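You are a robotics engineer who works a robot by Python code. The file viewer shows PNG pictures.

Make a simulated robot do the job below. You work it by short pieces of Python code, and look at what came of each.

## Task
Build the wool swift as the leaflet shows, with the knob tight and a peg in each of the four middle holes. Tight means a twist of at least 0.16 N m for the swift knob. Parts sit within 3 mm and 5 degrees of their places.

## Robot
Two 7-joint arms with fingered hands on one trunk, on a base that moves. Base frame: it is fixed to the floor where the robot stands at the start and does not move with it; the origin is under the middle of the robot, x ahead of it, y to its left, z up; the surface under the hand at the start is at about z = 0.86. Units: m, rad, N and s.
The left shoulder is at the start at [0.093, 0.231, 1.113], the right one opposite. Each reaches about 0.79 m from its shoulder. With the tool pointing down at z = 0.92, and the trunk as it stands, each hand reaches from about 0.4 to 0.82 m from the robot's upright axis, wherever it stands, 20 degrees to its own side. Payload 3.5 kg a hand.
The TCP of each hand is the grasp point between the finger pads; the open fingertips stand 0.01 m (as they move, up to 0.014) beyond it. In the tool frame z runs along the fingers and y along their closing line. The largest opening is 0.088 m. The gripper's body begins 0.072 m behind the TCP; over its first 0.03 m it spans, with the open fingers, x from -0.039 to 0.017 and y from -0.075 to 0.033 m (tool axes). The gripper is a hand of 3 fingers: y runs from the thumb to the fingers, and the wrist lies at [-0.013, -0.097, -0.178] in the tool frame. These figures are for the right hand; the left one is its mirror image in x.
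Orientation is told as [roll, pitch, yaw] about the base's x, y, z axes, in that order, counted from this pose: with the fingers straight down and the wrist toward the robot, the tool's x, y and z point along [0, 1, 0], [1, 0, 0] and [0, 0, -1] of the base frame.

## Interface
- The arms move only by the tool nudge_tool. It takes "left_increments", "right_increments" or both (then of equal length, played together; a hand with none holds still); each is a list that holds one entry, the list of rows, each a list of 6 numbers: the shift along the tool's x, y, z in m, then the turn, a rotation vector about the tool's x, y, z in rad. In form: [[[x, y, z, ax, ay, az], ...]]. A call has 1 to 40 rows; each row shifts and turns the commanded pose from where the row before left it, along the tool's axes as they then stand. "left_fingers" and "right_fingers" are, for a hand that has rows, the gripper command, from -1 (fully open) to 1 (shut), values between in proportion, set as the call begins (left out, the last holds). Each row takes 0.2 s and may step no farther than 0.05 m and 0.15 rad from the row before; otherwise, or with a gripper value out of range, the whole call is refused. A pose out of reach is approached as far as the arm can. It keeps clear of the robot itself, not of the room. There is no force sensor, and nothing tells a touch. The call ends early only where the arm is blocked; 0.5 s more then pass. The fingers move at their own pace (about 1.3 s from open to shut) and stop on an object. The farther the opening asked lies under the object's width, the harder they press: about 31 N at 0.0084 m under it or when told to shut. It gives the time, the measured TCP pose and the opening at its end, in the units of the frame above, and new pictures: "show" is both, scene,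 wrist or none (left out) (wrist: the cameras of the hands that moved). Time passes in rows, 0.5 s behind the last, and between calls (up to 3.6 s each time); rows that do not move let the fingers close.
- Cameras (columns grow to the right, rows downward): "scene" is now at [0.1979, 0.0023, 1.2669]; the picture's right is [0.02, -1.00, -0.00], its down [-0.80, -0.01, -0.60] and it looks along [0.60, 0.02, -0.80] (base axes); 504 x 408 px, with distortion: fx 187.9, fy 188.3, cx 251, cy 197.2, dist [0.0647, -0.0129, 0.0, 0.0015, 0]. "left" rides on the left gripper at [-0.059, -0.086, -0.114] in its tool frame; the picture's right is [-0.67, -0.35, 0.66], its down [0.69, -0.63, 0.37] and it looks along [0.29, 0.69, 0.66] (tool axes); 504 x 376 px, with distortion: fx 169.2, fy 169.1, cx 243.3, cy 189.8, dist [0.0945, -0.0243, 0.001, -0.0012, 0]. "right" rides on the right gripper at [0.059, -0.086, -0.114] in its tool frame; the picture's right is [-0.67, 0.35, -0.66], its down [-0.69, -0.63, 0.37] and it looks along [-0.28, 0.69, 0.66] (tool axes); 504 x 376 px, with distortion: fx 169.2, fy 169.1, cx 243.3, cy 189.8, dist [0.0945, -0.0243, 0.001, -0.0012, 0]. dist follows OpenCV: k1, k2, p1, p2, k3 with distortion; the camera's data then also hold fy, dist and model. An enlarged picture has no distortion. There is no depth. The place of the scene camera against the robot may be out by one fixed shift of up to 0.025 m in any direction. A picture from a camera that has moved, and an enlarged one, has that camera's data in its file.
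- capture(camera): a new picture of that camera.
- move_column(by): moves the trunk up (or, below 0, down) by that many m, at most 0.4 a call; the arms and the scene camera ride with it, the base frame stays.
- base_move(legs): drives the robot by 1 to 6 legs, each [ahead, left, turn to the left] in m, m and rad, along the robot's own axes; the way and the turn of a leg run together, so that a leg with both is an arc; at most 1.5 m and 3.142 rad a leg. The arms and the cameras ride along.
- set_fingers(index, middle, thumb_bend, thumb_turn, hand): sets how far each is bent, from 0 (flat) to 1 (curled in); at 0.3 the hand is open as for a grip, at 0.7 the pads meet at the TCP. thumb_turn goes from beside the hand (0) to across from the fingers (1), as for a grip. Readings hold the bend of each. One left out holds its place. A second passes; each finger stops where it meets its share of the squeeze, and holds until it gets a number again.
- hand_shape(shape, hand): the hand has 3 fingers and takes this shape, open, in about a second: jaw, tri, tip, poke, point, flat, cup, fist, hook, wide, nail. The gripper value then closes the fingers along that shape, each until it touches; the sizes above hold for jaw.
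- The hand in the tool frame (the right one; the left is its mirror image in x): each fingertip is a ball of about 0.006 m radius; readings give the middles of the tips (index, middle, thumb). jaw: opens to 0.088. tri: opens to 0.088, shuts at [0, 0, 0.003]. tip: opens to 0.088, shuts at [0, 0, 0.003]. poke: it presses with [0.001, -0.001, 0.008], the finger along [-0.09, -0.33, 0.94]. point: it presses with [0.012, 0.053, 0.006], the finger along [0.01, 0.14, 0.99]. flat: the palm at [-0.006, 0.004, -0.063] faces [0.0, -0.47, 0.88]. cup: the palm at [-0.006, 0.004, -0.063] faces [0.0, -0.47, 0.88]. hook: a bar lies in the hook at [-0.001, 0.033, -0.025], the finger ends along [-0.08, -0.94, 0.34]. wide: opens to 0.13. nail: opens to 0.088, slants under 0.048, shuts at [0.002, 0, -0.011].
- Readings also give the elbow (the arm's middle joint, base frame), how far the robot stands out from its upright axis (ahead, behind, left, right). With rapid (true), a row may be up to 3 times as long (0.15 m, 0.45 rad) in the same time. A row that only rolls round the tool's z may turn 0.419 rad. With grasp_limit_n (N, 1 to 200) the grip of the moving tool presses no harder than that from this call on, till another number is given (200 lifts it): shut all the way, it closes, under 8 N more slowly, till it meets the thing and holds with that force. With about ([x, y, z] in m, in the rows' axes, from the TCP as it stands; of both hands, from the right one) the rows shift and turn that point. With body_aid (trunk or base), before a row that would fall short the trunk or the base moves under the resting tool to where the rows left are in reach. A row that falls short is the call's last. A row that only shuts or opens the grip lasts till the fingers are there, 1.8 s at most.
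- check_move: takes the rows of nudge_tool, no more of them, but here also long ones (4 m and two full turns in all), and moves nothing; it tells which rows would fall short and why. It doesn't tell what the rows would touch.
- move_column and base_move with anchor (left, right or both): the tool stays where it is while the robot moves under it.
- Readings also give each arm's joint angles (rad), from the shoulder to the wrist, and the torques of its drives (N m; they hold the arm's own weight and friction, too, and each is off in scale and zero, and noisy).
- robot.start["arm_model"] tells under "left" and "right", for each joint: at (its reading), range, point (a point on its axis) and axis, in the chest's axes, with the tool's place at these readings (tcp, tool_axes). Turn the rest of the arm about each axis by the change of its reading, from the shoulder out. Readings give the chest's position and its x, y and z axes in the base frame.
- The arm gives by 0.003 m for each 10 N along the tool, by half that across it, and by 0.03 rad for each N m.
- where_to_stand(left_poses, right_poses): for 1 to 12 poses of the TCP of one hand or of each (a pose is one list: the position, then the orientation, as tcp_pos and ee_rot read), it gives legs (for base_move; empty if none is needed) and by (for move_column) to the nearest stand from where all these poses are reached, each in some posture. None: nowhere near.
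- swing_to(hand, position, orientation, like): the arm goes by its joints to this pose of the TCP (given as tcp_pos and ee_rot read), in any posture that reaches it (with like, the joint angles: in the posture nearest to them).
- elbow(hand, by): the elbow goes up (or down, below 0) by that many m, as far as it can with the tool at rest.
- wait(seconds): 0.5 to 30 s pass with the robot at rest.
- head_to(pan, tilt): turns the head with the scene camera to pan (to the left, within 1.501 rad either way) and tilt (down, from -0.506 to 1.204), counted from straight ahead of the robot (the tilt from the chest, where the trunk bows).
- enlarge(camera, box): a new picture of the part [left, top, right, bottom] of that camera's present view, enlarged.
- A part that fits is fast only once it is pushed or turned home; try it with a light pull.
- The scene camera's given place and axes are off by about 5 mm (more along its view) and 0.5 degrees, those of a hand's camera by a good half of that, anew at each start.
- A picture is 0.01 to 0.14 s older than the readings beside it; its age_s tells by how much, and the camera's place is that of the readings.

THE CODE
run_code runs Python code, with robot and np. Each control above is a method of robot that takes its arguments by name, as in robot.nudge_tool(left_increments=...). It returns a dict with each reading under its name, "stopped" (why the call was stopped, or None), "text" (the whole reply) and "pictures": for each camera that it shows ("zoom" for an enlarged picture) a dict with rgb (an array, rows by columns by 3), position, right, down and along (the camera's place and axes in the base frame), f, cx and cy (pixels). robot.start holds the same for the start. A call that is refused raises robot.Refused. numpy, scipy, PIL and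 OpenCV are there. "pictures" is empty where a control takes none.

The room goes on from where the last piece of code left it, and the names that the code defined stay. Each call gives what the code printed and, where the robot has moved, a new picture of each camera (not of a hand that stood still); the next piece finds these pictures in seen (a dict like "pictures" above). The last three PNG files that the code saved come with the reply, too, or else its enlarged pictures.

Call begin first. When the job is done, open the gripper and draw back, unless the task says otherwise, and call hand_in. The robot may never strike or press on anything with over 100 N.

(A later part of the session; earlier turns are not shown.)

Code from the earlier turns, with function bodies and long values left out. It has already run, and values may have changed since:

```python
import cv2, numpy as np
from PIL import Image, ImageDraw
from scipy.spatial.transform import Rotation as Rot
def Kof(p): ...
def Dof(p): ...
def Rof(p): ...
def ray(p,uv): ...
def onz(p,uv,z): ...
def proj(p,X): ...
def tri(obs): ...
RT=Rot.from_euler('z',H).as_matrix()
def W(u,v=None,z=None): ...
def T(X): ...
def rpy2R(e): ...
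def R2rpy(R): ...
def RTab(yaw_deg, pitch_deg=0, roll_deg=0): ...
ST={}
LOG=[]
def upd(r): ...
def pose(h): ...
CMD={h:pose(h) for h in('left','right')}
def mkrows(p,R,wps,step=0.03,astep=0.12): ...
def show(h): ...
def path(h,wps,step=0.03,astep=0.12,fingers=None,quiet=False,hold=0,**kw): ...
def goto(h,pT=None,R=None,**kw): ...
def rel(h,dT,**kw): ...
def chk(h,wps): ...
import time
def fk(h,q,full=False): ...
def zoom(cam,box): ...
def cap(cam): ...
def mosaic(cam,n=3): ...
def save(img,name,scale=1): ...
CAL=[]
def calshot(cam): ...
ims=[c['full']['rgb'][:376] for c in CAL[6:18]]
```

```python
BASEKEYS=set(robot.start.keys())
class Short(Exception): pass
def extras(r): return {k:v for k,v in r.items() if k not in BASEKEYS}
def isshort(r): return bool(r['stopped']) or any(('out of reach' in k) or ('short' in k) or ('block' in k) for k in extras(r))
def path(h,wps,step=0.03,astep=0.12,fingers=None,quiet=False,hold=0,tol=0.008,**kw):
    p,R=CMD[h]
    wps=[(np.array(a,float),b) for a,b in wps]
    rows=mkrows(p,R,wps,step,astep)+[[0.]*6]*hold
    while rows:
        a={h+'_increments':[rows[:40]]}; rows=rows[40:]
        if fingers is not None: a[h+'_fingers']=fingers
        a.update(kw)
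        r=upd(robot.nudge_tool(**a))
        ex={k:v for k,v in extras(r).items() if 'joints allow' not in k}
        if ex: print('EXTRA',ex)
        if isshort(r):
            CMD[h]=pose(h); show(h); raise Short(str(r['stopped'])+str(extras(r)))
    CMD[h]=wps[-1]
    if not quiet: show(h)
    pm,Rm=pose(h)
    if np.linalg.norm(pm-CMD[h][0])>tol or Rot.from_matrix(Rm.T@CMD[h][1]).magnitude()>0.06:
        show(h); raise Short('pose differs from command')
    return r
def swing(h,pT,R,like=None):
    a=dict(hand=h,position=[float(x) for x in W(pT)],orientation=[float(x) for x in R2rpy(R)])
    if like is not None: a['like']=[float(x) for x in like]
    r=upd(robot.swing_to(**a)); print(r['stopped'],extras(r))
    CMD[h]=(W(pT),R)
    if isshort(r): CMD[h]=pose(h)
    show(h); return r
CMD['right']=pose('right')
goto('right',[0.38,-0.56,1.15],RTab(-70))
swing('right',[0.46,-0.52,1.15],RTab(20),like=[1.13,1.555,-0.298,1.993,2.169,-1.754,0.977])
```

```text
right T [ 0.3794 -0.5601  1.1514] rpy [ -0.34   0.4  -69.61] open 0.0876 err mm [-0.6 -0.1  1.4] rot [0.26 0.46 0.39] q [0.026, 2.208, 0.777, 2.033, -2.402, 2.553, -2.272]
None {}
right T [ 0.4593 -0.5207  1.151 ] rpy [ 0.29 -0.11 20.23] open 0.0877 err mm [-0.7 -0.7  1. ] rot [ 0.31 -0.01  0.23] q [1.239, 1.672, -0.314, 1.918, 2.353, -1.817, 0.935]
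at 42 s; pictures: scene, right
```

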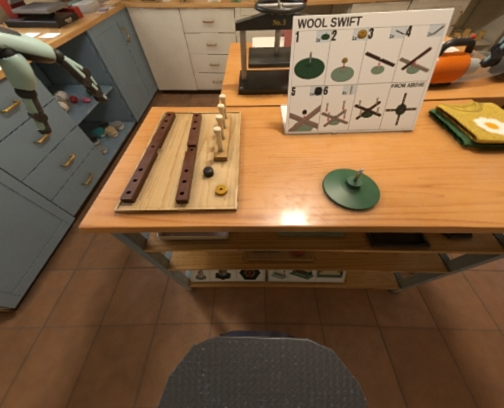

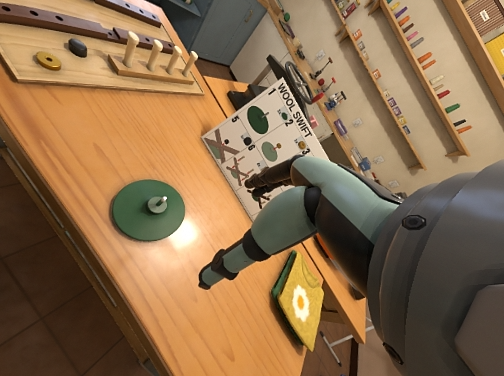

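```python
calshot('right')
for p,R in [([0.52,-0.55,1.02],RTab(30)),([0.58,-0.52,1.03],RTab(70)),([0.54,-0.36,1.03],RTab(45,-20)),([0.56,-0.22,1.03],RTab(40)),([0.50,-0.27,1.0],RTab(10,0,20)),([0.48,-0.36,1.02],RTab(0,12,-15))]:
    goto('right',p,R); calshot('right')
goto('right',[0.47,-0.58,1.10],RTab(20))
calshot('scene')
ims=[c['full']['rgb'][:376] for c in CAL[-7:-1]]
save(np.vstack([np.hstack(ims[i:i+3]) for i in (0,3)]),'a.png',0.75)
```

```text
right T [ 0.5198 -0.5507  1.0205] rpy [ 0.17 -0.23 29.85] open 0.0877 err mm [-0.2 -0.7  0.5] rot [ 0.26 -0.11 -0.15] q [0.829, 1.503, -0.234, 1.815, 2.08, -1.501, 0.443]
right T [ 0.5791 -0.5198  1.0288] rpy [ 0.11  0.17 69.96] open 0.0877 err mm [-0.9  0.2 -1.2] rot [-0.12  0.17 -0.04] q [1.264, 1.136, -0.428, 1.248, 2.45, -2.012, -0.148]
right T [ 0.5398 -0.3599  1.0322] rpy [ -0.17 -20.    44.92] open 0.0877 err mm [-0.2  0.1  2.2] rot [-0.12 -0.11 -0.14] q [0.988, 1.089, -0.302, 2.032, 1.698, -1.33, 0.555]
right T [ 0.5607 -0.2195  1.0309] rpy [-0.11  0.23 39.88] open 0.0877 err mm [0.7 0.5 0.9] rot [-0.23  0.1  -0.12] q [1.562, 0.724, -0.792, 1.679, 1.738, -1.723, 1.031]
right T [ 0.501  -0.2682  0.9976] rpy [20.23  0.11 10.08] open 0.0877 err mm [ 1.   1.8 -2.4] rot [0.2  0.15 0.08] q [1.33, 0.991, -0.74, 2.117, 1.616, -1.635, 1.766]
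right T [ 0.4789 -0.3596  1.022 ] rpy [-14.84  12.2    0.11] open 0.0877 err mm [-1.1  0.4  2. ] rot [0.16 0.2  0.08] q [1.798, 1.086, -1.154, 2.037, 2.155, -2.21, 1.972]
right T [ 0.4703 -0.5804  1.0983] rpy [ 0.06 -0.23 20.05] open 0.0877 err mm [ 0.3 -0.4 -1.7] rot [ 0.13 -0.2   0.05] q [1.045, 1.951, -0.504, 1.888, 2.339, -1.325, 0.454]
at 54 s; pictures: scene, right, a.png
```

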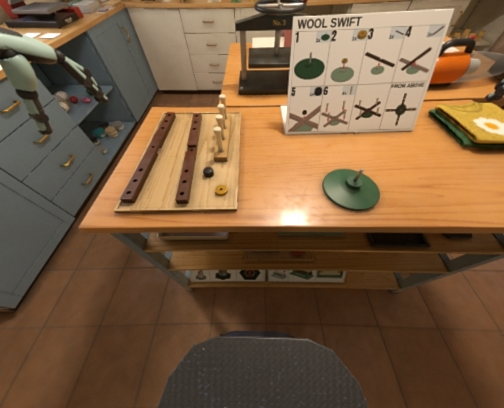

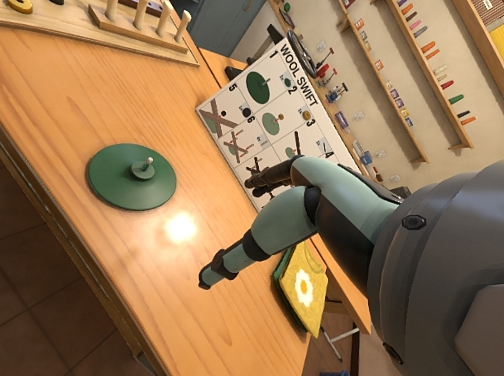

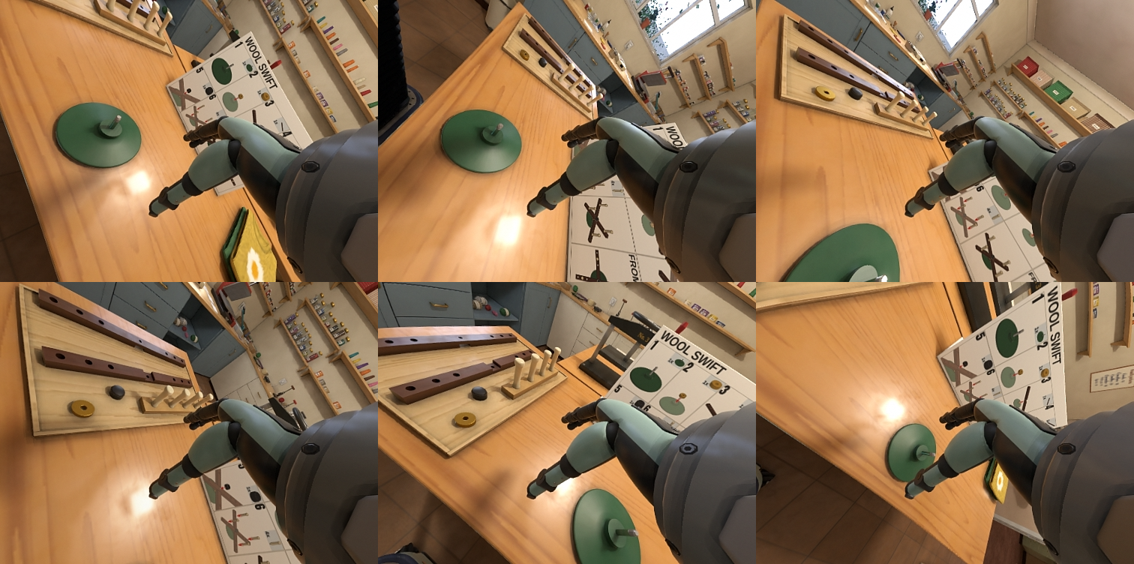

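```python
import pickle, itertools
pickle.dump(CAL,open('cal.pkl','wb'))
sift=cv2.SIFT_create(contrastThreshold=0.02)
def feats(c):
    N=[];D=[]
    for t in c['tiles']:
        g=cv2.cvtColor(t['rgb'],cv2.COLOR_RGB2GRAY)
        g=cv2.GaussianBlur(g,(0,0),0.8)
        k,d=sift.detectAndCompute(g,None)
        if d is None: continue
        uv=np.array([x.pt for x in k])-0.25
        N.append(np.c_[(uv[:,0]-t['cx'])/t['f'],(uv[:,1]-t['cy'])/t['f'],np.ones(len(uv))]); D.append(d)
    D=np.vstack(D); D=np.sqrt(D/D.sum(1,keepdims=True)).astype(np.float32)
    N=np.vstack(N); return N/np.linalg.norm(N,axis=1,keepdims=True),D
t0=time.time()
for c in CAL: c['N'],c['D']=feats(c)
print([len(c['N']) for c in CAL],time.time()-t0)
PAIRS=[]
for i,j in itertools.combinations(range(len(CAL)),2):
    a,b=CAL[i],CAL[j]
    oa,ob=a['full']['position'],b['full']['position']
    if np.linalg.norm(oa-ob)<0.03: continue
    Sm=a['D']@b['D'].T
    k=Sm.argmax(1); s1=Sm[np.arange(len(k)),k]; back=Sm.argmax(0)
    Sm[np.arange(len(k)),k]=-1; s2=Sm.max(1)
    d1=np.sqrt(np.maximum(2-2*s1,0)); d2=np.sqrt(np.maximum(2-2*s2,0))
    ok=(d1<0.8*d2)&(back[k]==np.arange(len(k)))
    ia=np.where(ok)[0]; ib=k[ok]
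    da=a['N'][ia]@Rof(a['full']).T; db=b['N'][ib]@Rof(b['full']).T
    n=np.cross(da,db); nn=np.linalg.norm(n,axis=1)+1e-9; w=ob-oa
    ta=np.einsum('ij,ij->i',np.cross(np.tile(w,(len(n),1)),db),n)/nn**2; tb=np.einsum('ij,ij->i',np.cross(np.tile(w,(len(n),1)),da),n)/nn**2
    gap=np.abs(n@w)/nn
    g=(ta>0.17)&(tb>0.17)&(gap<0.008+0.015*np.maximum(ta,tb))&(ta<5)
    if g.sum()>=8: PAIRS.append((i,j,ia[g],ib[g]))
print(len(PAIRS),sum(len(p[2]) for p in PAIRS),time.time()-t0)
```

```text
[2307, 2792, 2239, 1766, 1626, 1837, 1794, 1616, 1217, 1590, 1457, 2536, 2745, 2760, 2572, 2605, 3410, 2599, 2003, 3077, 2337, 3163, 3374, 3033, 2041, 1680, 2367] 21.763267755508423
295 40015 45.46149969100952
at 54 s; pictures: none, as the robot has not moved
```

```python
from scipy.optimize import least_squares
rng=np.random.default_rng(0)
I=[];J=[];NA=[];NB=[]
for i,j,ia,ib in PAIRS:
    s=rng.permutation(len(ia))[:150]
    I+= [i]*len(s); J+=[j]*len(s); NA.append(CAL[i]['N'][ia[s]]); NB.append(CAL[j]['N'][ib[s]])
I=np.array(I);J=np.array(J);NA=np.vstack(NA);NB=np.vstack(NB)
CI={'left':0,'right':1,'scene':2}
Rs0=np.array([Rof(c['full']) for c in CAL]); Os0=np.array([c['full']['position'] for c in CAL]); ci=np.array([CI[c['cam']] for c in CAL])
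def camposes(x,per=None):
    x=x.reshape(3,-1)
    Rs=Rs0@Rot.from_rotvec(x[ci,3:6]).as_matrix(); Os=Os0+np.einsum('nij,nj->ni',Rs0,x[ci,:3])
    if per is not None:
        per=per.reshape(-1,6); Rs=Rs@Rot.from_rotvec(per[:,3:]).as_matrix(); Os=Os+per[:,:3]
    return Rs,Os
def epi(x,per=None):
    Rs,Os=camposes(x,per); xx=x.reshape(3,-1)
    na,nb=NA,NB
    if xx.shape[1]>6:
        na=NA.copy();nb=NB.copy(); na[:,2]*=1+xx[ci[I],6]; nb[:,2]*=1+xx[ci[J],6]
    da=np.einsum('nij,nj->ni',Rs[I],na); db=np.einsum('nij,nj->ni',Rs[J],nb); w=Os[J]-Os[I]
    e=np.einsum('ij,ij->i',np.cross(da,db),w)
    return e/np.sqrt((np.cross(w,da)**2).sum(1)+(np.cross(w,db)**2).sum(1))
print('before',np.median(np.abs(epi(np.zeros(18)))))
x=np.zeros(18)
for fs in (0.003,0.0007):
    s=least_squares(epi,x,loss='cauchy',f_scale=fs,x_scale=0.003); x=s.x
print(x.reshape(3,6)*1000,np.median(np.abs(epi(x))))
XC=x.copy()
s=least_squares(epi,np.c_[x.reshape(3,6),np.zeros(3)].ravel(),loss='cauchy',f_scale=0.0007,x_scale=0.003)
print(s.x.reshape(3,7)*1000,np.median(np.abs(epi(s.x))))
e=epi(XC)
print([round(1e3*np.median(np.abs(e[(I==k)|(J==k)])),2) for k in range(len(CAL))])
for h in('left','right'):
    offs=[];rs=[]
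    for c in CAL:
        if c['cam']==h:
            p,R=c['pose']; offs.append(R.T@(c['full']['position']-p)); rs.append(R.T@Rof(c['full']))
    offs=np.array(offs); m=Rot.from_matrix(rs).mean()
    print(h,offs.mean(0),offs.std(0),m.as_matrix().T,(Rot.from_matrix(rs)*m.inv()).as_rotvec().std(0))
```

```text
before 0.00200361298054153
[[ -0.3072   0.3527  -4.8357  -5.3687   4.1102  -1.0275]
 [  1.1777  -1.5399  -2.4692  -6.8922  -2.3222  -0.7698]
 [-10.9195   7.4409  -1.6338  -5.7102  -4.9577   7.4381]] 0.001023444580529508
[[  0.0194   0.4902  -5.4243  -4.9089   3.4151  -1.1565   1.639 ]
 [  1.4325  -1.726   -1.9745  -7.2783  -2.7692  -0.7556  -1.5253]
 [-11.0403   7.5544  -1.6008  -5.3929  -4.7126   7.4566   0.222 ]] 0.0010275712173957194
[np.float64(0.72), np.float64(1.19), np.float64(0.79), np.float64(0.81), np.float64(0.73), np.float64(1.04), np.float64(0.78), np.float64(0.81), np.float64(0.87), np.float64(0.94), np.float64(0.86), np.float64(0.75), np.float64(1.77), np.float64(1.75), np.float64(1.27), np.float64(1.44), np.float64(1.19), np.float64(1.01), np.float64(1.89), np.float64(0.68), np.float64(1.31), np.float64(1.27), np.float64(1.11), np.float64(0.87), np.float64(0.85), np.float64(1.22), np.float64(0.76)]
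left [-0.0586 -0.0865 -0.1141] [0.0008 0.0006 0.0009] [[-0.6702 -0.3487  0.6551]
 [ 0.6854 -0.6292  0.3664]
 [ 0.2845  0.6946  0.6607]] [0.0014 0.0014 0.001 ]
right [ 0.0585 -0.0861 -0.1135] [0.001  0.0012 0.0009] [[-0.6695  0.3489 -0.6558]
 [-0.686  -0.629   0.3657]
 [-0.2848  0.6947  0.6605]] [0.0012 0.001  0.0012]
at 54 s; pictures: none, as the robot has not moved
```

```python
from scipy.sparse import lil_matrix
n=len(CAL)
def res2(y):
    e=epi(y[:18],y[18:])/0.0004
    e=np.sign(e)*np.sqrt(np.log1p(e**2))
    return np.r_[e*0.7,y[18:]/np.tile([0.0007]*3+[0.001]*3,n),y[:18]/0.02]
y=np.r_[XC,np.zeros(6*n)]
t0=time.time()
s=least_squares(res2,y,x_scale=0.001,max_nfev=30); y=s.x
print(time.time()-t0,y[:18].reshape(3,6)*1000,np.median(np.abs(epi(y[:18],y[18:]))))
print(np.sqrt(np.diag(np.linalg.inv(s.jac.T@s.jac)))[:18].reshape(3,6)*1000)
per=y[18:].reshape(-1,6)
NOM={'left':(np.array([-0.059,-0.086,-0.114]),),'right':(np.array([0.059,-0.086,-0.114]),)}
for k,c in enumerate(CAL):
    ex=''
    if c['pose'] is not None:
        p,R=c['pose']; ex=((p+R@NOM[c['cam']][0]-c['full']['position'])*1000).round(1)
    print(k,c['cam'],(per[k]*1000).round(1),ex)
```

```text
57.39272618293762 [[  1.628    0.9826  -5.1118  -2.3076   0.5956  -0.0056]
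 [  0.1296   0.4221  -2.5927  -2.8888   0.5974  -1.0611]
 [-10.3072   9.8027   0.1232  -1.053   -4.9863   8.038 ]] 0.0002689318532153363
[[0.5272 0.4337 0.5288 0.5997 0.4846 0.5885]
 [0.4434 0.401  0.4833 0.5159 0.4734 0.5447]
 [0.6201 0.6955 0.7712 0.8061 0.8621 0.9211]]
0 left [ 0.5  0.5  0.3  0.4  1.6 -0.1] [ 1.3 -0.2  0.7]
1 right [-0.3  0.1  0.9  1.1 -0.6 -1. ] [-0.3  0.6  1.1]
2 scene [ 0.1 -0.   0.   0.  -0.1 -0.1] 
3 left [-1.1 -0.2  0.4 -0.1  0.4 -0.4] [-0.8 -0.6  0.1]
4 left [ 1.2  0.3 -0.8  0.4  0.9  0.5] [ 1.8  0.1 -1.8]
5 left [ 0.2  0.4  0.   0.7 -0.5  0.7] [-0.2 -0.2 -0. ]
6 left [-0.6 -0.7  0.2 -0.8  0.3  1.2] [ 0.  -0.5  0.6]
7 left [ 0.6 -0.2  0.2  0.5 -1.3  0.4] [ 2.4 -0.6  0.1]
8 left [-0.1  0.2 -1.1  1.2 -1.2 -0.5] [ 0.8 -0.6 -2.1]
9 left [ 0.5 -0.7 -0.4 -0.3  0.9  0.4] [ 0.6  0.1 -0.5]
10 left [ 0.5  0.   1.  -1.4 -0.1 -1.1] [ 0.4 -0.6  1. ]
11 left [-1.1 -0.3  0.6 -0.6 -1.1 -1. ] [ 0.5 -0.5  0.1]
12 right [-0.2 -0.6 -1.4 -0.7 -0.9  0.1] [ 0.4 -0.2 -0.4]
13 right [-0.2 -0.7 -1.4 -0.5 -0.9  0.1] [ 0.4 -0.3 -0.4]
14 right [ 1.   0.5  0.4  0.7  2.2 -0.9] [2.3 1.6 1.6]
15 right [ 0.7  0.9  0.6  1.2  1.3 -0.8] [1.6 2.1 0.7]
16 right [ 0.  -0.7 -0.3 -0.3 -0.8  1.8] [0.5 0.  0.1]
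17 right [ 0.2  0.8 -0.7  0.3 -0.4  0.4] [ 0.5  1.8 -1.1]
18 right [-0.6  0.2 -0.5 -0.4  0.4 -0.1] [ 0.3  1.  -0.1]
19 right [ 0.2 -0.9 -0.6  0.3 -1.3  0.6] [-0.4 -1.6  0.4]
20 right [0.6 1.  0.7 0.8 0.3 1.2] [-0.4  1.6  2. ]
21 right [ 0.   0.8  1.3  1.2 -0.2  0. ] [-1.2 -0.9  1.3]
22 right [ 0.1 -0.2  0.2 -0.8 -0.4 -1.2] [0.4 0.  0.5]
23 right [-0.3  0.7  0.2 -2.1  0.9  0.5] [0.6 1.2 1.5]
24 right [-0.1 -1.1  0.4 -0.4 -0.2  1.6] [ 0.6 -0.1 -0.7]
25 right [-1.7  0.1 -0.1 -0.4  0.5 -2.3] [-2.3  0.6  2.2]
26 scene [-0.1  0.  -0.  -0.   0.1  0.1]
at 54 s; pictures: none, as the robot has not moved
```

```python
XC=y[:18].reshape(3,6).copy()
def orth(M):
    u,s,vt=np.linalg.svd(M); return u@vt
_L=np.array([[-0.6699,-0.3488,0.6554],[0.6857,-0.6291,0.366],[0.2847,0.6946,0.6606]])
_R=np.array([[-0.6699,0.3488,-0.6554],[-0.6857,-0.6291,0.366],[-0.2847,0.6946,0.6606]])
NOM={'left':(np.array([-0.05855,-0.0863,-0.1138]),orth(_L.T)),'right':(np.array([0.05855,-0.0863,-0.1138]),orth(_R.T))}
def setpose(p,o,Rc):
    q=dict(p); q['position']=o; q['right'],q['down'],q['along']=Rc.T; return q
def fused(h,p,tp=None):
    pt,Rt=tp if tp is not None else pose(h)
    Rc=Rof(p)@NOM[h][1].T
    Rm=Rot.from_matrix([Rt,Rc]).mean().as_matrix()
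    pc=p['position']-Rc@NOM[h][0]
    return (pt+pc)/2,Rm
def corr(p,cam):
    if cam=='scene': o,Rc=np.array(p['position']),Rof(p); tp=None
    else:
        tp=fused(cam,p); o=tp[0]+tp[1]@NOM[cam][0]; Rc=tp[1]@NOM[cam][1]
    x=XC[CI[cam]]
    q=setpose(p,o+Rc@x[:3],Rc@Rot.from_rotvec(x[3:]).as_matrix()); q['tool']=tp; q['cam']=cam
    return q
Rs,Os=camposes(y[:18],y[18:])
for k,c in enumerate(CAL):
    c['cf']=setpose(c['full'],Os[k],Rs[k]); c['ct']=[setpose(t,Os[k],Rs[k]) for t in c['tiles']]
def snap(cam): return corr(cap(cam),cam)
def look(cam,XT,half=42,full=None):
    f=full or snap(cam); h,w=f['rgb'].shape[:2]
    u,v=proj(f,W(XT))[0]; hv=half*h/w
    u=np.clip(u,half,w-half); v=np.clip(v,hv,h-hv)
    return corr(zoom(cam,[u-half,v-hv,u+half,v+hv]),cam)
def pj(p,XT): return proj(p,np.atleast_2d(XT)@RT.T)
def oz(p,uv,z): return T(onz(p,uv,z))
def triT(obs):
    X,e=tri(obs); return T(X),np.round(np.array(e)*1000,2)
def circ(c,r,n=72):
    a=np.linspace(0,2*np.pi,n); return np.array(c)+r*np.c_[np.cos(a),np.sin(a),0*a]
def draw(p,curves=(),pts=(),scale=2,grid=True,gamma=1.0):
    im=p['rgb']
    if gamma!=1: im=(255*(im/255.)**gamma).astype(np.uint8)
    im=cv2.resize(im,None,fx=scale,fy=scale,interpolation=cv2.INTER_CUBIC)
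    f=lambda uv:np.round(((uv+0.5)*scale-0.5)*16).astype(np.int32)
    for c in curves: cv2.polylines(im,[f(np.clip(pj(p,c),-3000,3000))],False,(0,255,255),1,cv2.LINE_AA,4)
    for x in pts: cv2.circle(im,tuple(int(a) for a in f(np.clip(pj(p,x)[0],-3000,3000))),40,(255,0,0),1,cv2.LINE_AA,4)
    if grid:
        for u in range(0,p['rgb'].shape[1],50):
            cv2.line(im,(int(u*scale),0),(int(u*scale),8),(255,255,255),1); cv2.putText(im,str(u),(int(u*scale)+2,18),0,0.4,(255,255,255),1)
        for v in range(50,p['rgb'].shape[0],50):
            cv2.line(im,(0,int(v*scale)),(8,int(v*scale)),(255,255,255),1); cv2.putText(im,str(v),(10,int(v*scale)+4),0,0.4,(255,255,255),1)
    return im
def ortho(ps,z,cu,cv,du,dv,res=0.0003,ticks=0.01,lab=True):
    # top view: picture up = +u, picture left = +v
    if isinstance(ps,dict): ps=[ps]
    us=cu+du-np.arange(int(2*du/res))*res; vs=cv+dv-np.arange(int(2*dv/res))*res
    U,V=np.meshgrid(us,vs,indexing='ij'); X=np.c_[U.ravel(),V.ravel(),np.full(U.size,z)]@RT.T
    out=np.zeros(U.shape+(3,),np.uint8)
    for p in ps:
        Xc=(X-p['position'])@Rof(p)
        if p.get('dist') is not None: uv=proj(p,X)
        else: uv=Xc[:,:2]/Xc[:,2:]*p['f']+[p['cx'],p['cy']]
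        h,w=p['rgb'].shape[:2]
        m=((Xc[:,2]>0)&(uv[:,0]>-1)&(uv[:,0]<w)&(uv[:,1]>-1)&(uv[:,1]<h)).reshape(U.shape)
        if m.any():
            o=cv2.remap(p['rgb'],uv[:,0].reshape(U.shape).astype(np.float32),uv[:,1].reshape(U.shape).astype(np.float32),cv2.INTER_CUBIC,borderMode=cv2.BORDER_REPLICATE); out[m]=o[m]
    if lab:
        for u in np.arange(np.ceil((cu-du)/ticks),np.floor((cu+du)/ticks)+1)*ticks:
            r=int(round((cu+du-u)/res)); cv2.line(out,(0,r),(8,r),(255,255,255),1); cv2.putText(out,'%.0f'%(u*1000),(10,r+4),0,0.35,(255,255,255),1)
        for v in np.arange(np.ceil((cv-dv)/ticks),np.floor((cv+dv)/ticks)+1)*ticks:
            c=int(round((cv+dv-v)/res)); cv2.line(out,(c,0),(c,8),(255,255,255),1); cv2.putText(out,'%.0f'%(v*1000),(c-12,20),0,0.35,(255,255,255),1)
    return out
# table height from matched points
P=[]
for i,j,ia,ib in PAIRS:
    da=CAL[i]['N'][ia]@Rs[i].T; db=CAL[j]['N'][ib]@Rs[j].T; w=Os[j]-Os[i]
    n_=np.cross(da,db); nn=np.linalg.norm(n_,axis=1)
    ta=np.einsum('ij,ij->i',np.cross(w,db),n_)/nn**2
    g=(nn>0.25)&(np.abs(n_@w)/nn<0.0005)
    P.append(T(Os[i]+da[g]*ta[g,None]))
P=np.vstack(P)
g=(P[:,0]>0.43)&(P[:,0]<0.78)&(P[:,1]<-0.18)&(P[:,1]>-0.7)&(abs(P[:,2]-0.86)<0.015); print('table',g.sum(),np.percentile(P[g,2],[25,50,75]))
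g=(P[:,0]>0.47)&(P[:,0]<0.85)&(P[:,1]<0.14)&(P[:,1]>-0.13)&(abs(P[:,2]-0.88)<0.03); print('tray',g.sum(),np.histogram(P[g,2],bins=np.arange(0.855,0.9,0.002)))
save(np.hstack([ortho(CAL[k]['ct'],0.885,0.67,0.0,0.25,0.17,res=0.0006,ticks=0.02) for k in (4,24,26)]),'a.png')
```

```text
table 214 [0.8723 0.8733 0.8739]
tray 102 (array([ 0,  0,  1,  0,  3,  5, 47, 20,  4,  0,  4,  9,  1,  0,  1,  5,  2,  0,  0,  0,  0,  0]), array([0.855, 0.857, 0.859, 0.861, 0.863, 0.865, 0.867, 0.869, 0.871, 0.873, 0.875, 0.877, 0.879, 0.881, 0.883, 0.885, 0.887, 0.889, 0.891, 0.893, 0.895,
       0.897, 0.899]))
at 54 s; pictures: a.png
```

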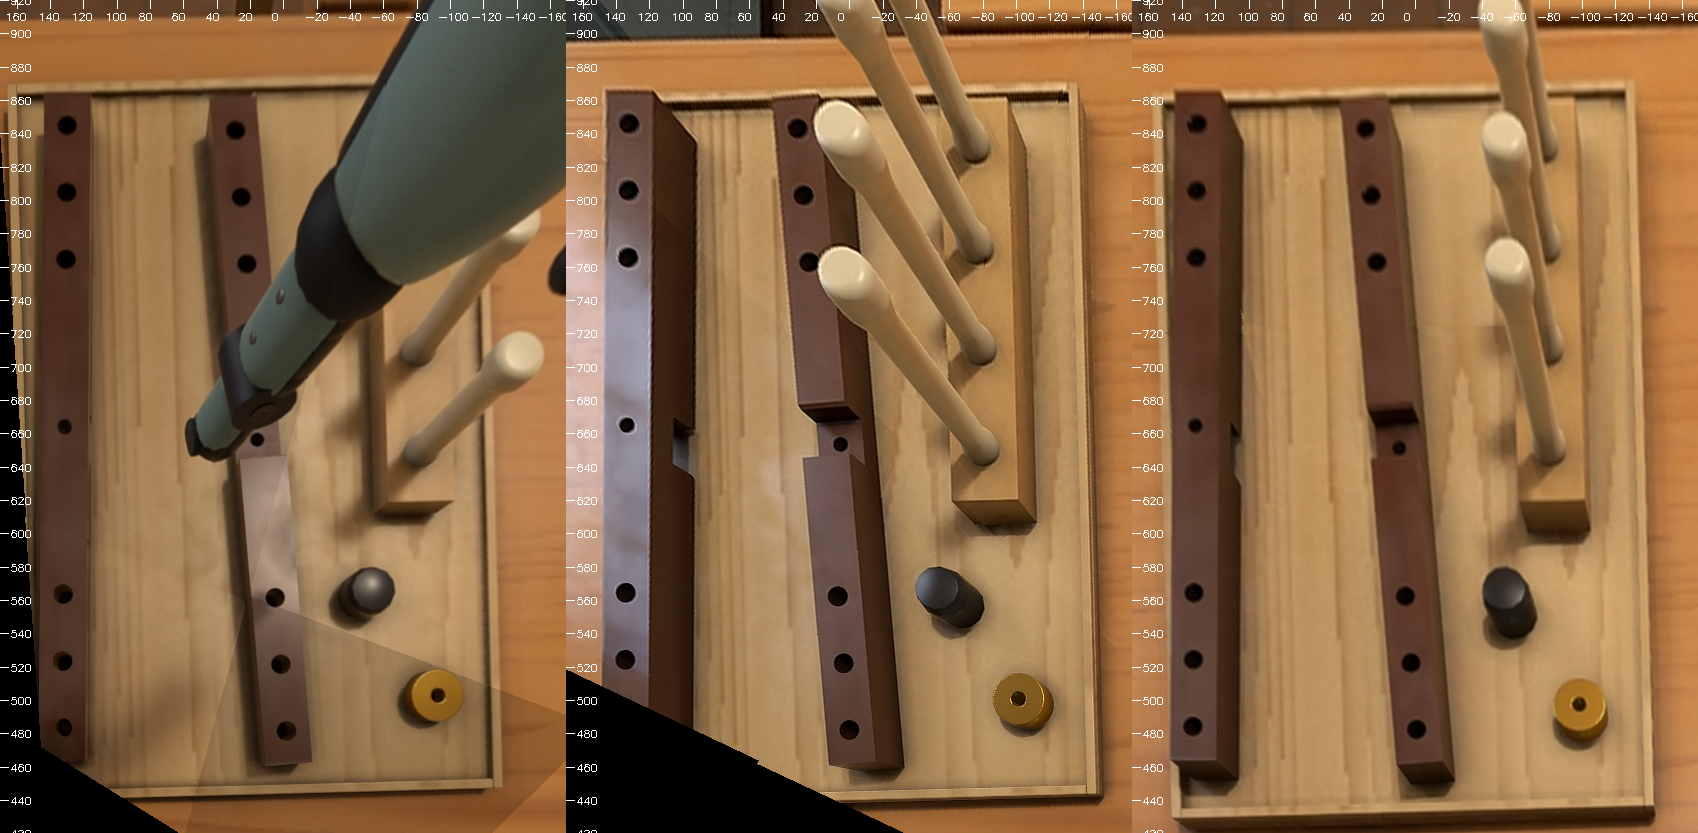

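```python
from scipy.ndimage import map_coordinates, gaussian_filter
def pjf(p,XT):
    X=np.atleast_2d(XT)@RT.T
    if p.get('dist') is not None: return proj(p,X)
    Xc=(X-p['position'])@Rof(p); return Xc[:,:2]/Xc[:,2:]*p['f']+[p['cx'],p['cy']]
def gimg(p):
    if '_g' not in p: p['_g']=gaussian_filter(np.sqrt(p['rgb'].astype(np.float32))*16,(1.0,1.0,0))
    return p['_g']
def edges(p,uv,nr,sw,pol=0,minc=1.5):
    g=gimg(p); s=np.arange(-sw-1,sw+1.01,0.5)
    xy=uv[:,None,:]+s[None,:,None]*nr[:,None,:]
    h,w=g.shape[:2]
    ins=(xy[...,0].min(1)>1)&(xy[...,0].max(1)<w-2)&(xy[...,1].min(1)>1)&(xy[...,1].max(1)<h-2)
    v=np.stack([map_coordinates(g[...,c],[xy[...,1],xy[...,0]],order=1,mode='nearest') for c in range(3)],-1)
    d=v[:,2:]-v[:,:-2]; m=np.sqrt((d**2).mean(-1))
    if pol: m=m*(np.sign(d.sum(-1))==pol)
    ss=s[1:-1]; k=(m*(1-0.3*(ss/sw)**2))[:,1:-1].argmax(1)+1; ii=np.arange(len(k))
    a,b,c=m[ii,k-1],m[ii,k],m[ii,k+1]; off=np.clip(0.5*(a-c)/np.minimum(a-2*b+c,-1e-6),-1,1)*0.5
    return uv+(ss[k]+off)[:,None]*nr, ins&(b>minc)
def fitcirc(views,c,r,pol=0,sw=(0.002,0.001,0.0006),fixz=False,fixr=False,arc=None,n=48,minc=1.5,verbose=False):
    x=np.r_[c,r].astype(float); a=np.linspace(0,2*np.pi,n,endpoint=False); E=np.c_[np.cos(a),np.sin(a),0*a]
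    free=np.array([True,True,not fixz,not fixr])
    for s in sw:
        obs=[]
        for p in views:
            o=T(p['position']); dist=np.linalg.norm(o-x[:3])
            if (W(x[:3])-p['position'])@p['along']<0.03: continue
            uv=pjf(p,x[:3]+x[3]*E); t=np.roll(uv,-1,0)-np.roll(uv,1,0); nr=np.c_[t[:,1],-t[:,0]]; nr/=np.linalg.norm(nr,axis=1,keepdims=True)
            nr*=np.sign(((uv-uv.mean(0))*nr).sum(1))[:,None]
            e,ok=edges(p,uv,nr,max(1.5,s*p['f']/dist),pol,minc)
            if arc is not None:
                tow=(o-x[:3])[:2]; tow/=np.linalg.norm(tow); ok&=arc(E[:,:2]@tow)
            if ok.sum()>4: obs.append((p,e[ok],nr[ok],E[ok],dist/p['f']))
        def f(z):
            xx=x.copy(); xx[free]=z
            return np.concatenate([((pjf(p,xx[:3]+xx[3]*Ee)-e)*nr).sum(1)*k*1000 for p,e,nr,Ee,k in obs])
        so=least_squares(f,x[free],loss='cauchy',f_scale=0.25,x_scale=0.001); x[free]=so.x
    return x,round(float(np.median(np.abs(so.fun))),3),len(obs)
def tilesat(XT,ks):
    out=[]
    for k in ks:
        for t in CAL[k]['ct']:
            if (W(XT)-t['position'])@t['along']<0.03: continue
            u,v=pjf(t,XT)[0]
            if -20<u<524 and -20<v<396: out.append(t)
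    return out
ks=[0,4,5,6,7,8,11,22,23,24,26]
H1=[];H2=[]
for u,v,r in [(0.484,0.1325,.0055),(0.524,0.1325,.0055),(0.564,0.132,.0055),(0.664,0.132,.0043),(0.764,0.131,.0055),(0.804,0.131,.0055),(0.844,0.131,.0055)]:
    f=fitcirc(tilesat([u,v,0.886],ks),[u,v,0.886],r,pol=1,sw=(0.003,0.0015,0.0007)); H1.append(f[0]); print('up',f)
for u,v,z,r in [(0.482,-0.001,.886,.0055),(0.522,0.002,.886,.0055),(0.562,0.006,.886,.0055),(0.661,0.014,.877,.0043),(0.761,0.022,.886,.0055),(0.801,0.026,.886,.0055),(0.841,0.029,.886,.0055)]:
    f=fitcirc(tilesat([u,v,z],ks),[u,v,z],r,pol=1,sw=(0.003,0.0015,0.0007)); H2.append(f[0]); print('low',f)
print('washer hole',fitcirc(tilesat([0.503,-0.096,0.88],ks),[0.503,-0.096,0.88],0.0045,pol=1,sw=(0.003,0.0015,0.0007)))
print('washer rim',fitcirc(tilesat([0.503,-0.096,0.88],ks),[0.503,-0.096,0.88],0.015,sw=(0.003,0.0015,0.0007)))
def crop(p,XT,half,curves=(),pts=(),size=330,gamma=1.0):
    # upright virtual view toward XT, half = half width in m
    if isinstance(p,dict): p=[p]
    o=p[0]['position']; a=W(XT)-o; d=np.linalg.norm(a); a/=d
    rr=np.cross(a,[0,0,1.]); rr/=np.linalg.norm(rr); dn=np.cross(a,rr)
    q=dict(position=o,right=rr,down=dn,along=a,f=size/2*d/half,cx=(size-1)/2,cy=(size-1)/2)
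    out=np.zeros((size,size,3),np.uint8)
    for t in p:
        Hm=Kof(q)@Rof(q).T@Rof(t)@np.linalg.inv(Kof(t))
        w=cv2.warpPerspective(t['rgb'],Hm,(size,size),flags=cv2.INTER_CUBIC,borderMode=cv2.BORDER_REPLICATE)
        m=cv2.warpPerspective(np.ones(t['rgb'].shape[:2],np.uint8),Hm,(size,size),flags=cv2.INTER_NEAREST)>0
        out[m]=w[m]
    q['rgb']=out; q['tool']=p[0].get('tool'); return q
def grid(ims,n):
    h=max(i.shape[0] for i in ims); w=max(i.shape[1] for i in ims)
    ims=[np.pad(i,((0,h-i.shape[0]),(0,w-i.shape[1]),(0,0))) for i in ims]
    while len(ims)%n: ims.append(np.zeros_like(ims[0]))
    return np.vstack([np.hstack(ims[i:i+n]) for i in range(0,len(ims),n)])
ims=[draw(crop(tilesat([0.535,-0.08,0.88],[k]),[0.535,-0.08,0.88],0.055,size=500),scale=1,gamma=0.7) for k in (6,7,23,24)]
ims+=[draw(crop(tilesat([0.68,-0.08,0.92],[k]),[0.68,-0.08,0.92],0.07,size=500),scale=1) for k in (23,24)]
save(grid(ims,3),'a.png')
```

```text
up (array([0.4833, 0.1327, 0.8865, 0.0055]), 0.192, 9)
up (array([0.5236, 0.1325, 0.8864, 0.0057]), 0.274, 9)
up (array([0.5632, 0.132 , 0.8866, 0.0054]), 0.241, 8)
up (array([0.6634, 0.1312, 0.8866, 0.0042]), 0.254, 8)
up (array([0.7629, 0.1301, 0.8869, 0.0053]), 0.251, 9)
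up (array([0.8028, 0.1298, 0.8869, 0.0052]), 0.221, 8)
up (array([0.8426, 0.1295, 0.8869, 0.0051]), 0.253, 10)
low (array([ 0.4816, -0.0012,  0.8865,  0.0056]), 0.211, 13)
low (array([0.5215, 0.0021, 0.8866, 0.0056]), 0.208, 12)
low (array([0.5612, 0.0055, 0.8867, 0.0055]), 0.177, 11)
low (array([0.6608, 0.0139, 0.8776, 0.004 ]), 0.209, 14)
low (array([0.7602, 0.0223, 0.8867, 0.005 ]), 0.219, 12)
low (array([0.7998, 0.0257, 0.8869, 0.005 ]), 0.257, 10)
low (array([0.8399, 0.029 , 0.8867, 0.005 ]), 0.242, 10)
washer hole (array([ 0.5033, -0.0967,  0.8785,  0.0043]), 0.183, 13)
washer rim (array([ 0.5031, -0.0966,  0.8782,  0.0158]), 0.216, 14)
at 54 s; pictures: a.png
```

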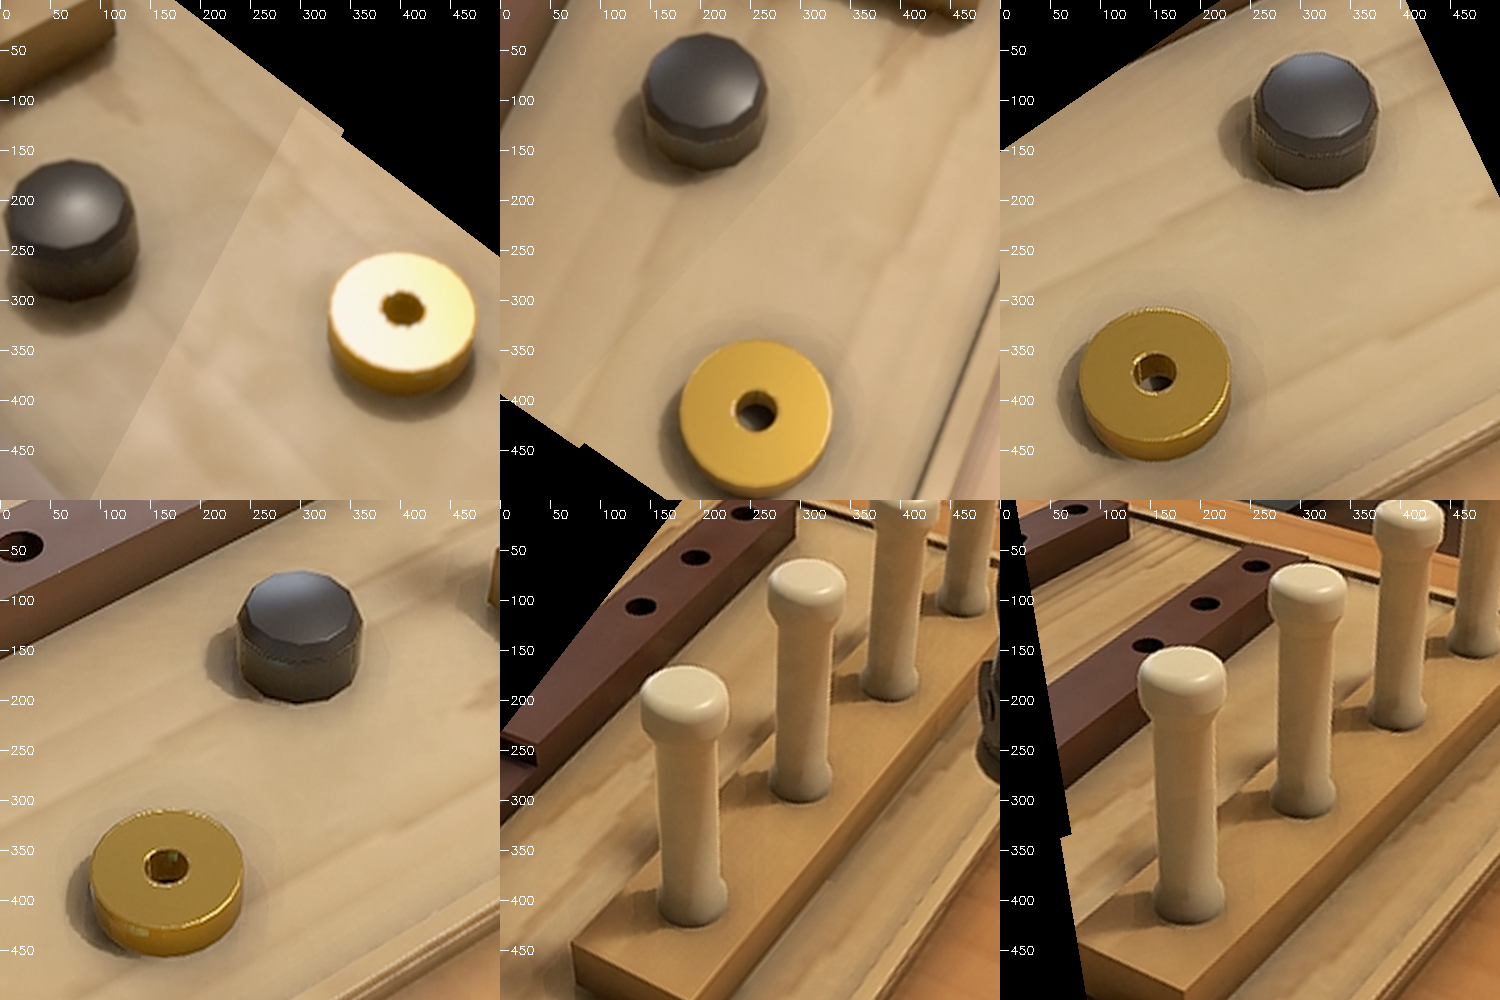

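```python
kb=[1,9,10,12,19,20,21,25,26]
cs={k:crop(tilesat([0.515,-0.443,0.915],[k]),[0.515,-0.443,0.915],0.04,size=500) for k in (10,12,20,21,25,9)}
save(grid([draw(c,scale=1,gamma=0.8) for c in cs.values()],3),'a.png')
```

```text
at 54 s; pictures: a.png
```

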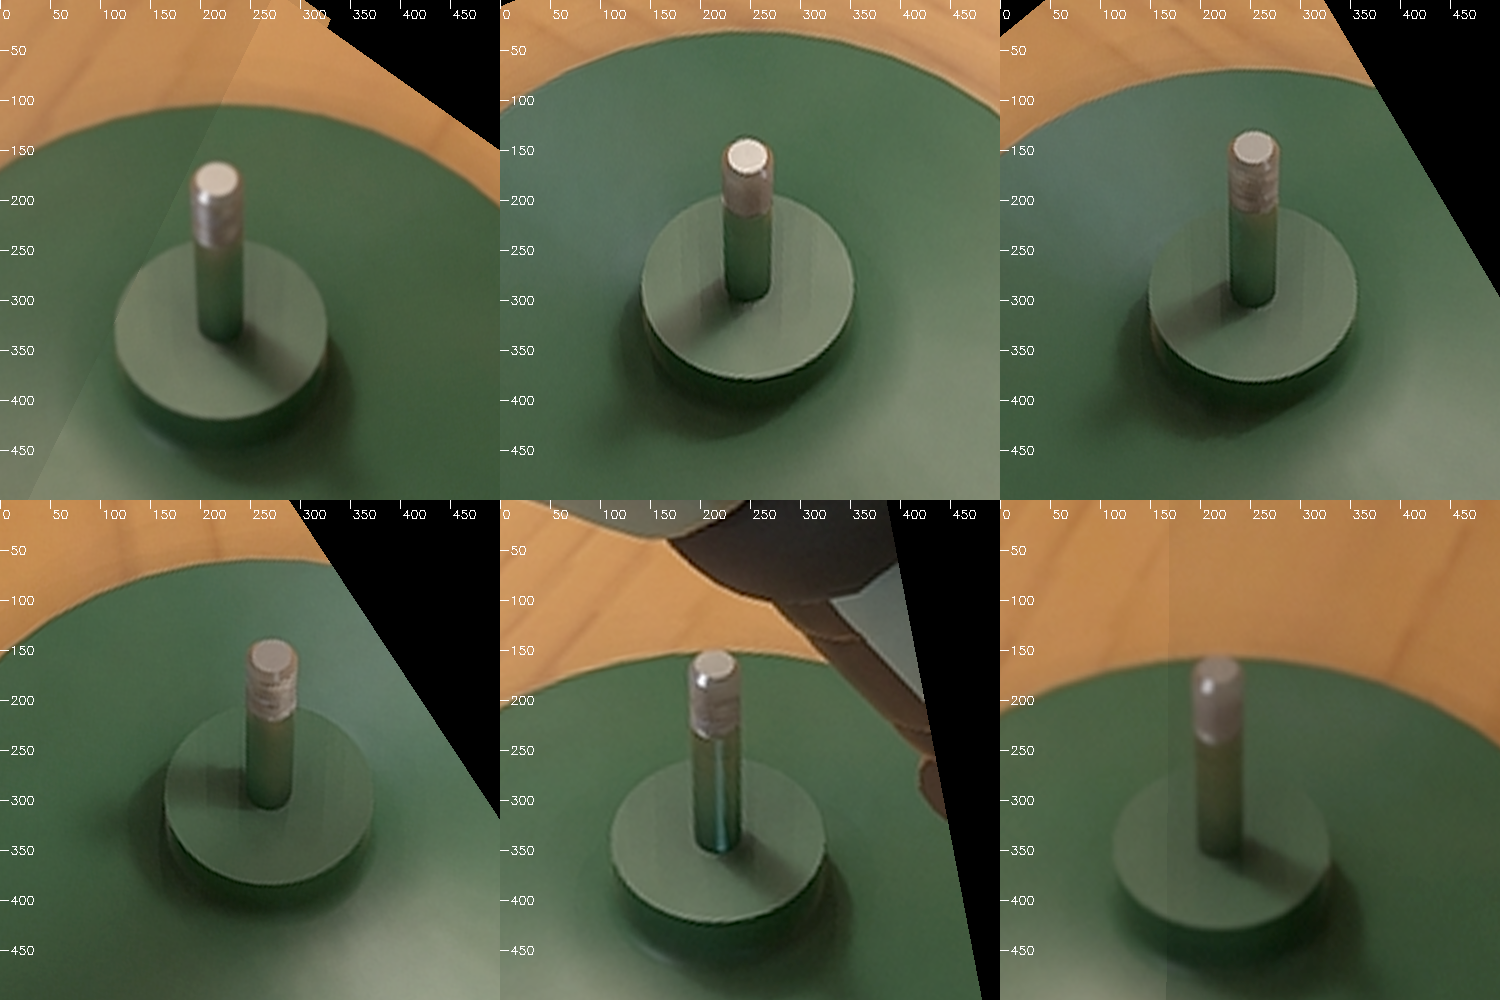

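```python
X,e=triT([(cs[10],(216,179)),(cs[12],(247,156)),(cs[20],(253,147)),(cs[21],(272,156)),(cs[25],(214,164))]); print('tip',X,e)
print('tip',fitcirc(tilesat(X,kb),X,0.003,pol=-1,sw=(0.0008,0.0006)))
X2,e=triT([(cs[10],(221,327)),(cs[12],(248,284)),(cs[20],(253,292)),(cs[21],(269,293)),(cs[25],(218,339))]); print('hub',X2,e)
hub=fitcirc(tilesat(X2,kb),X2,0.018,pol=-1,sw=(0.0015,0.0007)); print(hub)
print('rim',fitcirc(tilesat(X2,kb),[X2[0],X2[1],0.868],0.07,pol=1,sw=(0.006,0.003,0.001),arc=lambda c:c<0))
print('rim near',fitcirc(tilesat(X2,kb),[X2[0],X2[1],0.862],0.07,pol=1,sw=(0.006,0.003,0.001),arc=lambda c:c>0))
print('thread end',oz(cs[25],(215,239),0.92), [pjf(cs[25],[X[0]-0.003,X[1]+0.0025,z]) for z in (0.915,0.92,0.925)])
kk=[4,5,6,7,11,22,23,24,26]
print('knob far',fitcirc(tilesat([0.562,-0.056,0.886],kk),[0.562,-0.056,0.886],0.0135,pol=1,sw=(0.003,0.0015,0.0007),arc=lambda c:c<-0.2))
print('knob near',fitcirc(tilesat([0.562,-0.056,0.87],kk),[0.562,-0.056,0.869],0.0135,pol=1,sw=(0.003,0.0015,0.0007),arc=lambda c:c>0.2))
c23=crop(tilesat([0.68,-0.08,0.92],[23]),[0.68,-0.08,0.92],0.07,size=500);c24=crop(tilesat([0.68,-0.08,0.92],[24]),[0.68,-0.08,0.92],0.07,size=500)
print(triT([(c23,(184,187)),(c24,(182,165))]),triT([(c23,(307,78)),(c24,(307,79))]),triT([(c23,(192,402)),(c24,(188,399))]))
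pc={k:crop(tilesat([0.74,-0.08,0.92],[k]),[0.74,-0.08,0.92],0.12,size=500) for k in (4,6,7,20,22,26)}
save(grid([draw(c,scale=1) for c in pc.values()],3),'a.png')
```

```text
tip [ 0.519  -0.4395  0.9353] [0.19 0.18 0.16 0.19 0.18]
tip (array([ 0.5191, -0.4395,  0.935 ,  0.003 ]), 0.194, 11)
hub [ 0.5189 -0.4396  0.8936] [0.31 0.14 0.21 0.23 0.16]
(array([ 0.519 , -0.4395,  0.8942,  0.018 ]), 0.15, 11)
rim (array([ 0.519 , -0.4395,  0.8689,  0.0695]), 0.137, 11)
rim near (array([ 0.5152, -0.4387,  0.8605,  0.07  ]), 0.283, 11)
thread end [ 0.5185 -0.4382  0.92  ] [array([[224.7717, 271.1565]]), array([[224.4531, 249.9258]]), array([[224.1261, 228.1407]])]
knob far (array([ 0.5663, -0.0533,  0.8862,  0.0129]), 0.237, 9)
knob near (array([ 0.5665, -0.0535,  0.8687,  0.0145]), 0.17, 10)
(array([ 0.6507, -0.0801,  0.9602]), array([0.12, 0.12])) (array([ 0.7074, -0.0804,  0.962 ]), array([0.14, 0.14])) (array([ 0.6451, -0.0841,  0.8914]), array([0.06, 0.06]))
at 54 s; pictures: a.png
```

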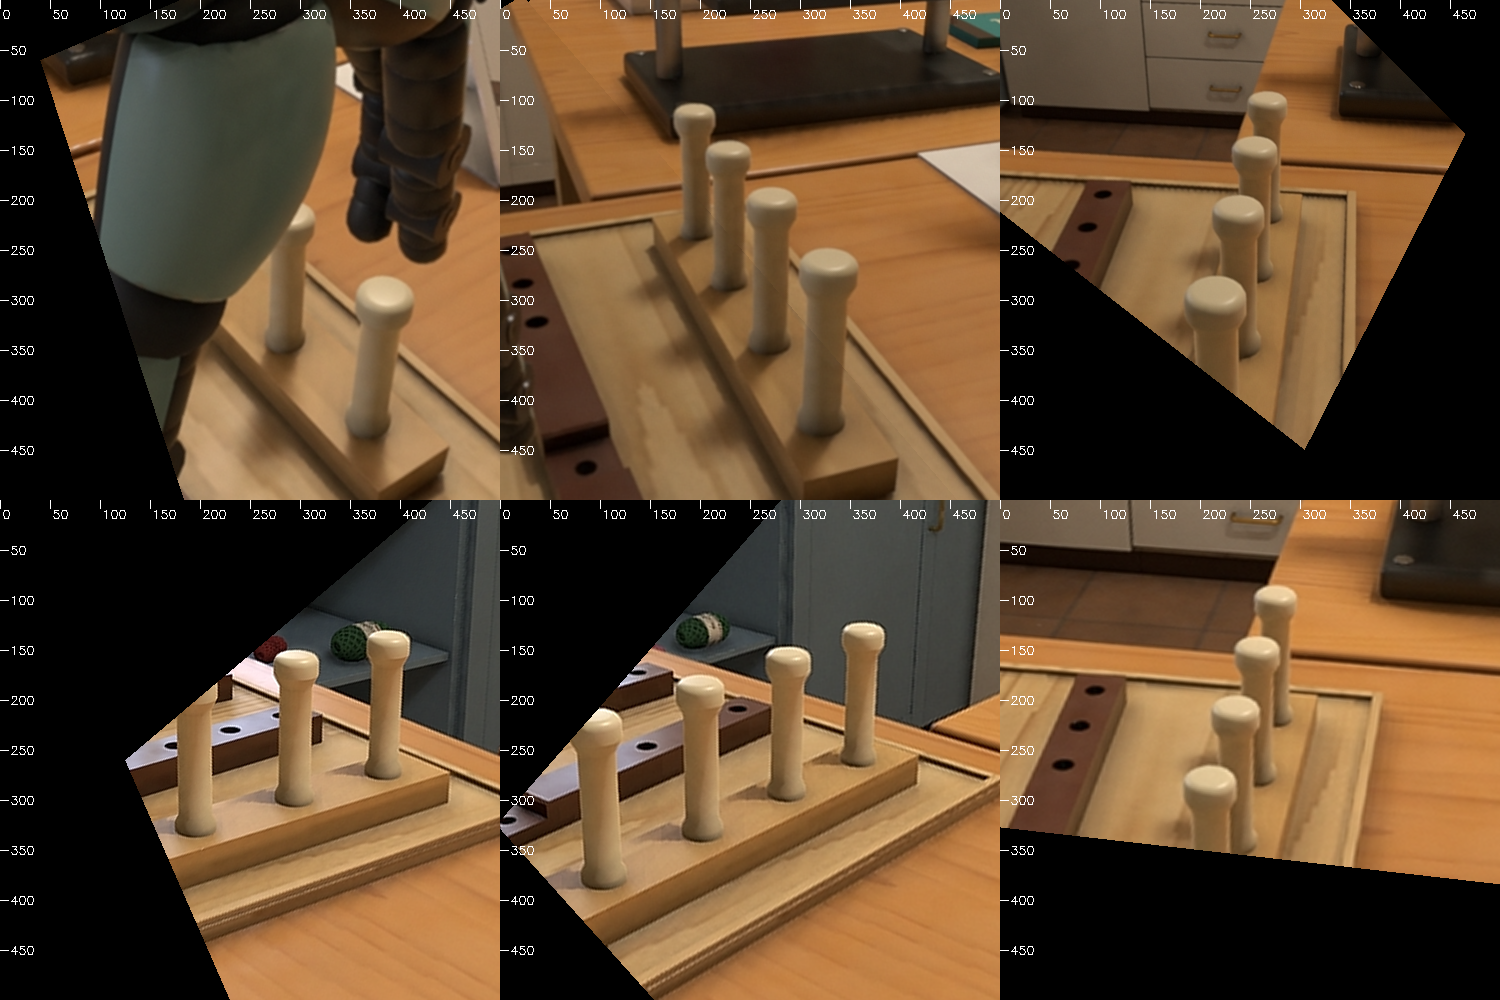

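```python
SP=np.array([0.5190,-0.4395,0.9352]); HUBZ=0.8942
WASH=np.array([0.5032,-0.0966,0.8785]); KNOB=np.array([0.5664,-0.0534,0.887])
def g_of(w): return float(np.clip(1-w/0.044,-1,1))
def grip(h,w,lim=None,rows=1,quiet=False):
    a={h+'_increments':[[[0.]*6]*rows],h+'_fingers':g_of(w)}
    if lim is not None: a['grasp_limit_n']=lim
    r=upd(robot.nudge_tool(**a))
    if not quiet: print(h,'asked',w,'open',ST[h+'_opening'],ST[h+'_bend'],ST[h+'_fingertips'],{k:v for k,v in extras(r).items() if 'joints allow' not in k})
    return r
goto('right',[0.50,-0.30,1.05],RTab(25))
ims=[]
for w in (0.06,0.045,0.032,0.028,0.014,0.0):
    grip('right',w)
    if w in(0.045,0.032,0.014):
        ims.append(zoom('right',[180,170,300,280])['rgb']); ims.append(look('scene',[0.50,-0.30,1.06])['rgb'])
grip('right',0.055)
save(grid(ims[0::2]+ims[1::2],3),'a.png')
```

```text
right T [ 0.5009 -0.3003  1.0512] rpy [ 0.17  0.11 25.15] open 0.0877 err mm [ 0.9 -0.3  1.2] rot [0.11 0.18 0.15] q [1.585, 1.066, -0.829, 2.044, 1.862, -1.782, 1.433]
right asked 0.06 open 0.0591 [0.44, 0.43, 0.43, 0.99] [[0.0053, 0.0341, 0.004], [-0.0089, 0.0353, 0.003], [-0.0002, -0.0324, 0.0027]] {}
right asked 0.045 open 0.0445 [0.5, 0.5, 0.5, 1.0] [[0.0052, 0.028, 0.0023], [-0.0092, 0.0274, 0.0024], [0.0002, -0.0291, 0.0036]] {}
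right asked 0.032 open 0.0321 [0.56, 0.56, 0.55, 1.0] [[0.0045, 0.0206, 0.0026], [-0.0088, 0.0212, 0.0022], [0.0006, -0.0222, 0.0021]] {}
right asked 0.028 open 0.0288 [0.57, 0.57, 0.57, 1.0] [[0.0055, 0.0199, 0.0027], [-0.0094, 0.0202, 0.0033], [0.0003, -0.019, 0.0019]] {}
right asked 0.014 open 0.0116 [0.66, 0.65, 0.65, 1.0] [[0.0046, 0.0102, 0.0029], [-0.0087, 0.012, 0.0028], [0.0005, -0.0098, 0.0022]] {}
right asked 0.0 open 0.0 [0.71, 0.72, 0.7, 1.0] [[0.0051, 0.0006, 0.0023], [-0.009, 0.0023, 0.0023], [-0.0022, 0.0003, 0.0006]] {}
right asked 0.055 open 0.0563 [0.45, 0.45, 0.45, 0.99] [[0.0051, 0.0329, 0.004], [-0.0102, 0.0332, 0.0041], [0.0004, -0.0338, 0.0029]] {}
at 65 s; pictures: scene, right, a.png
```

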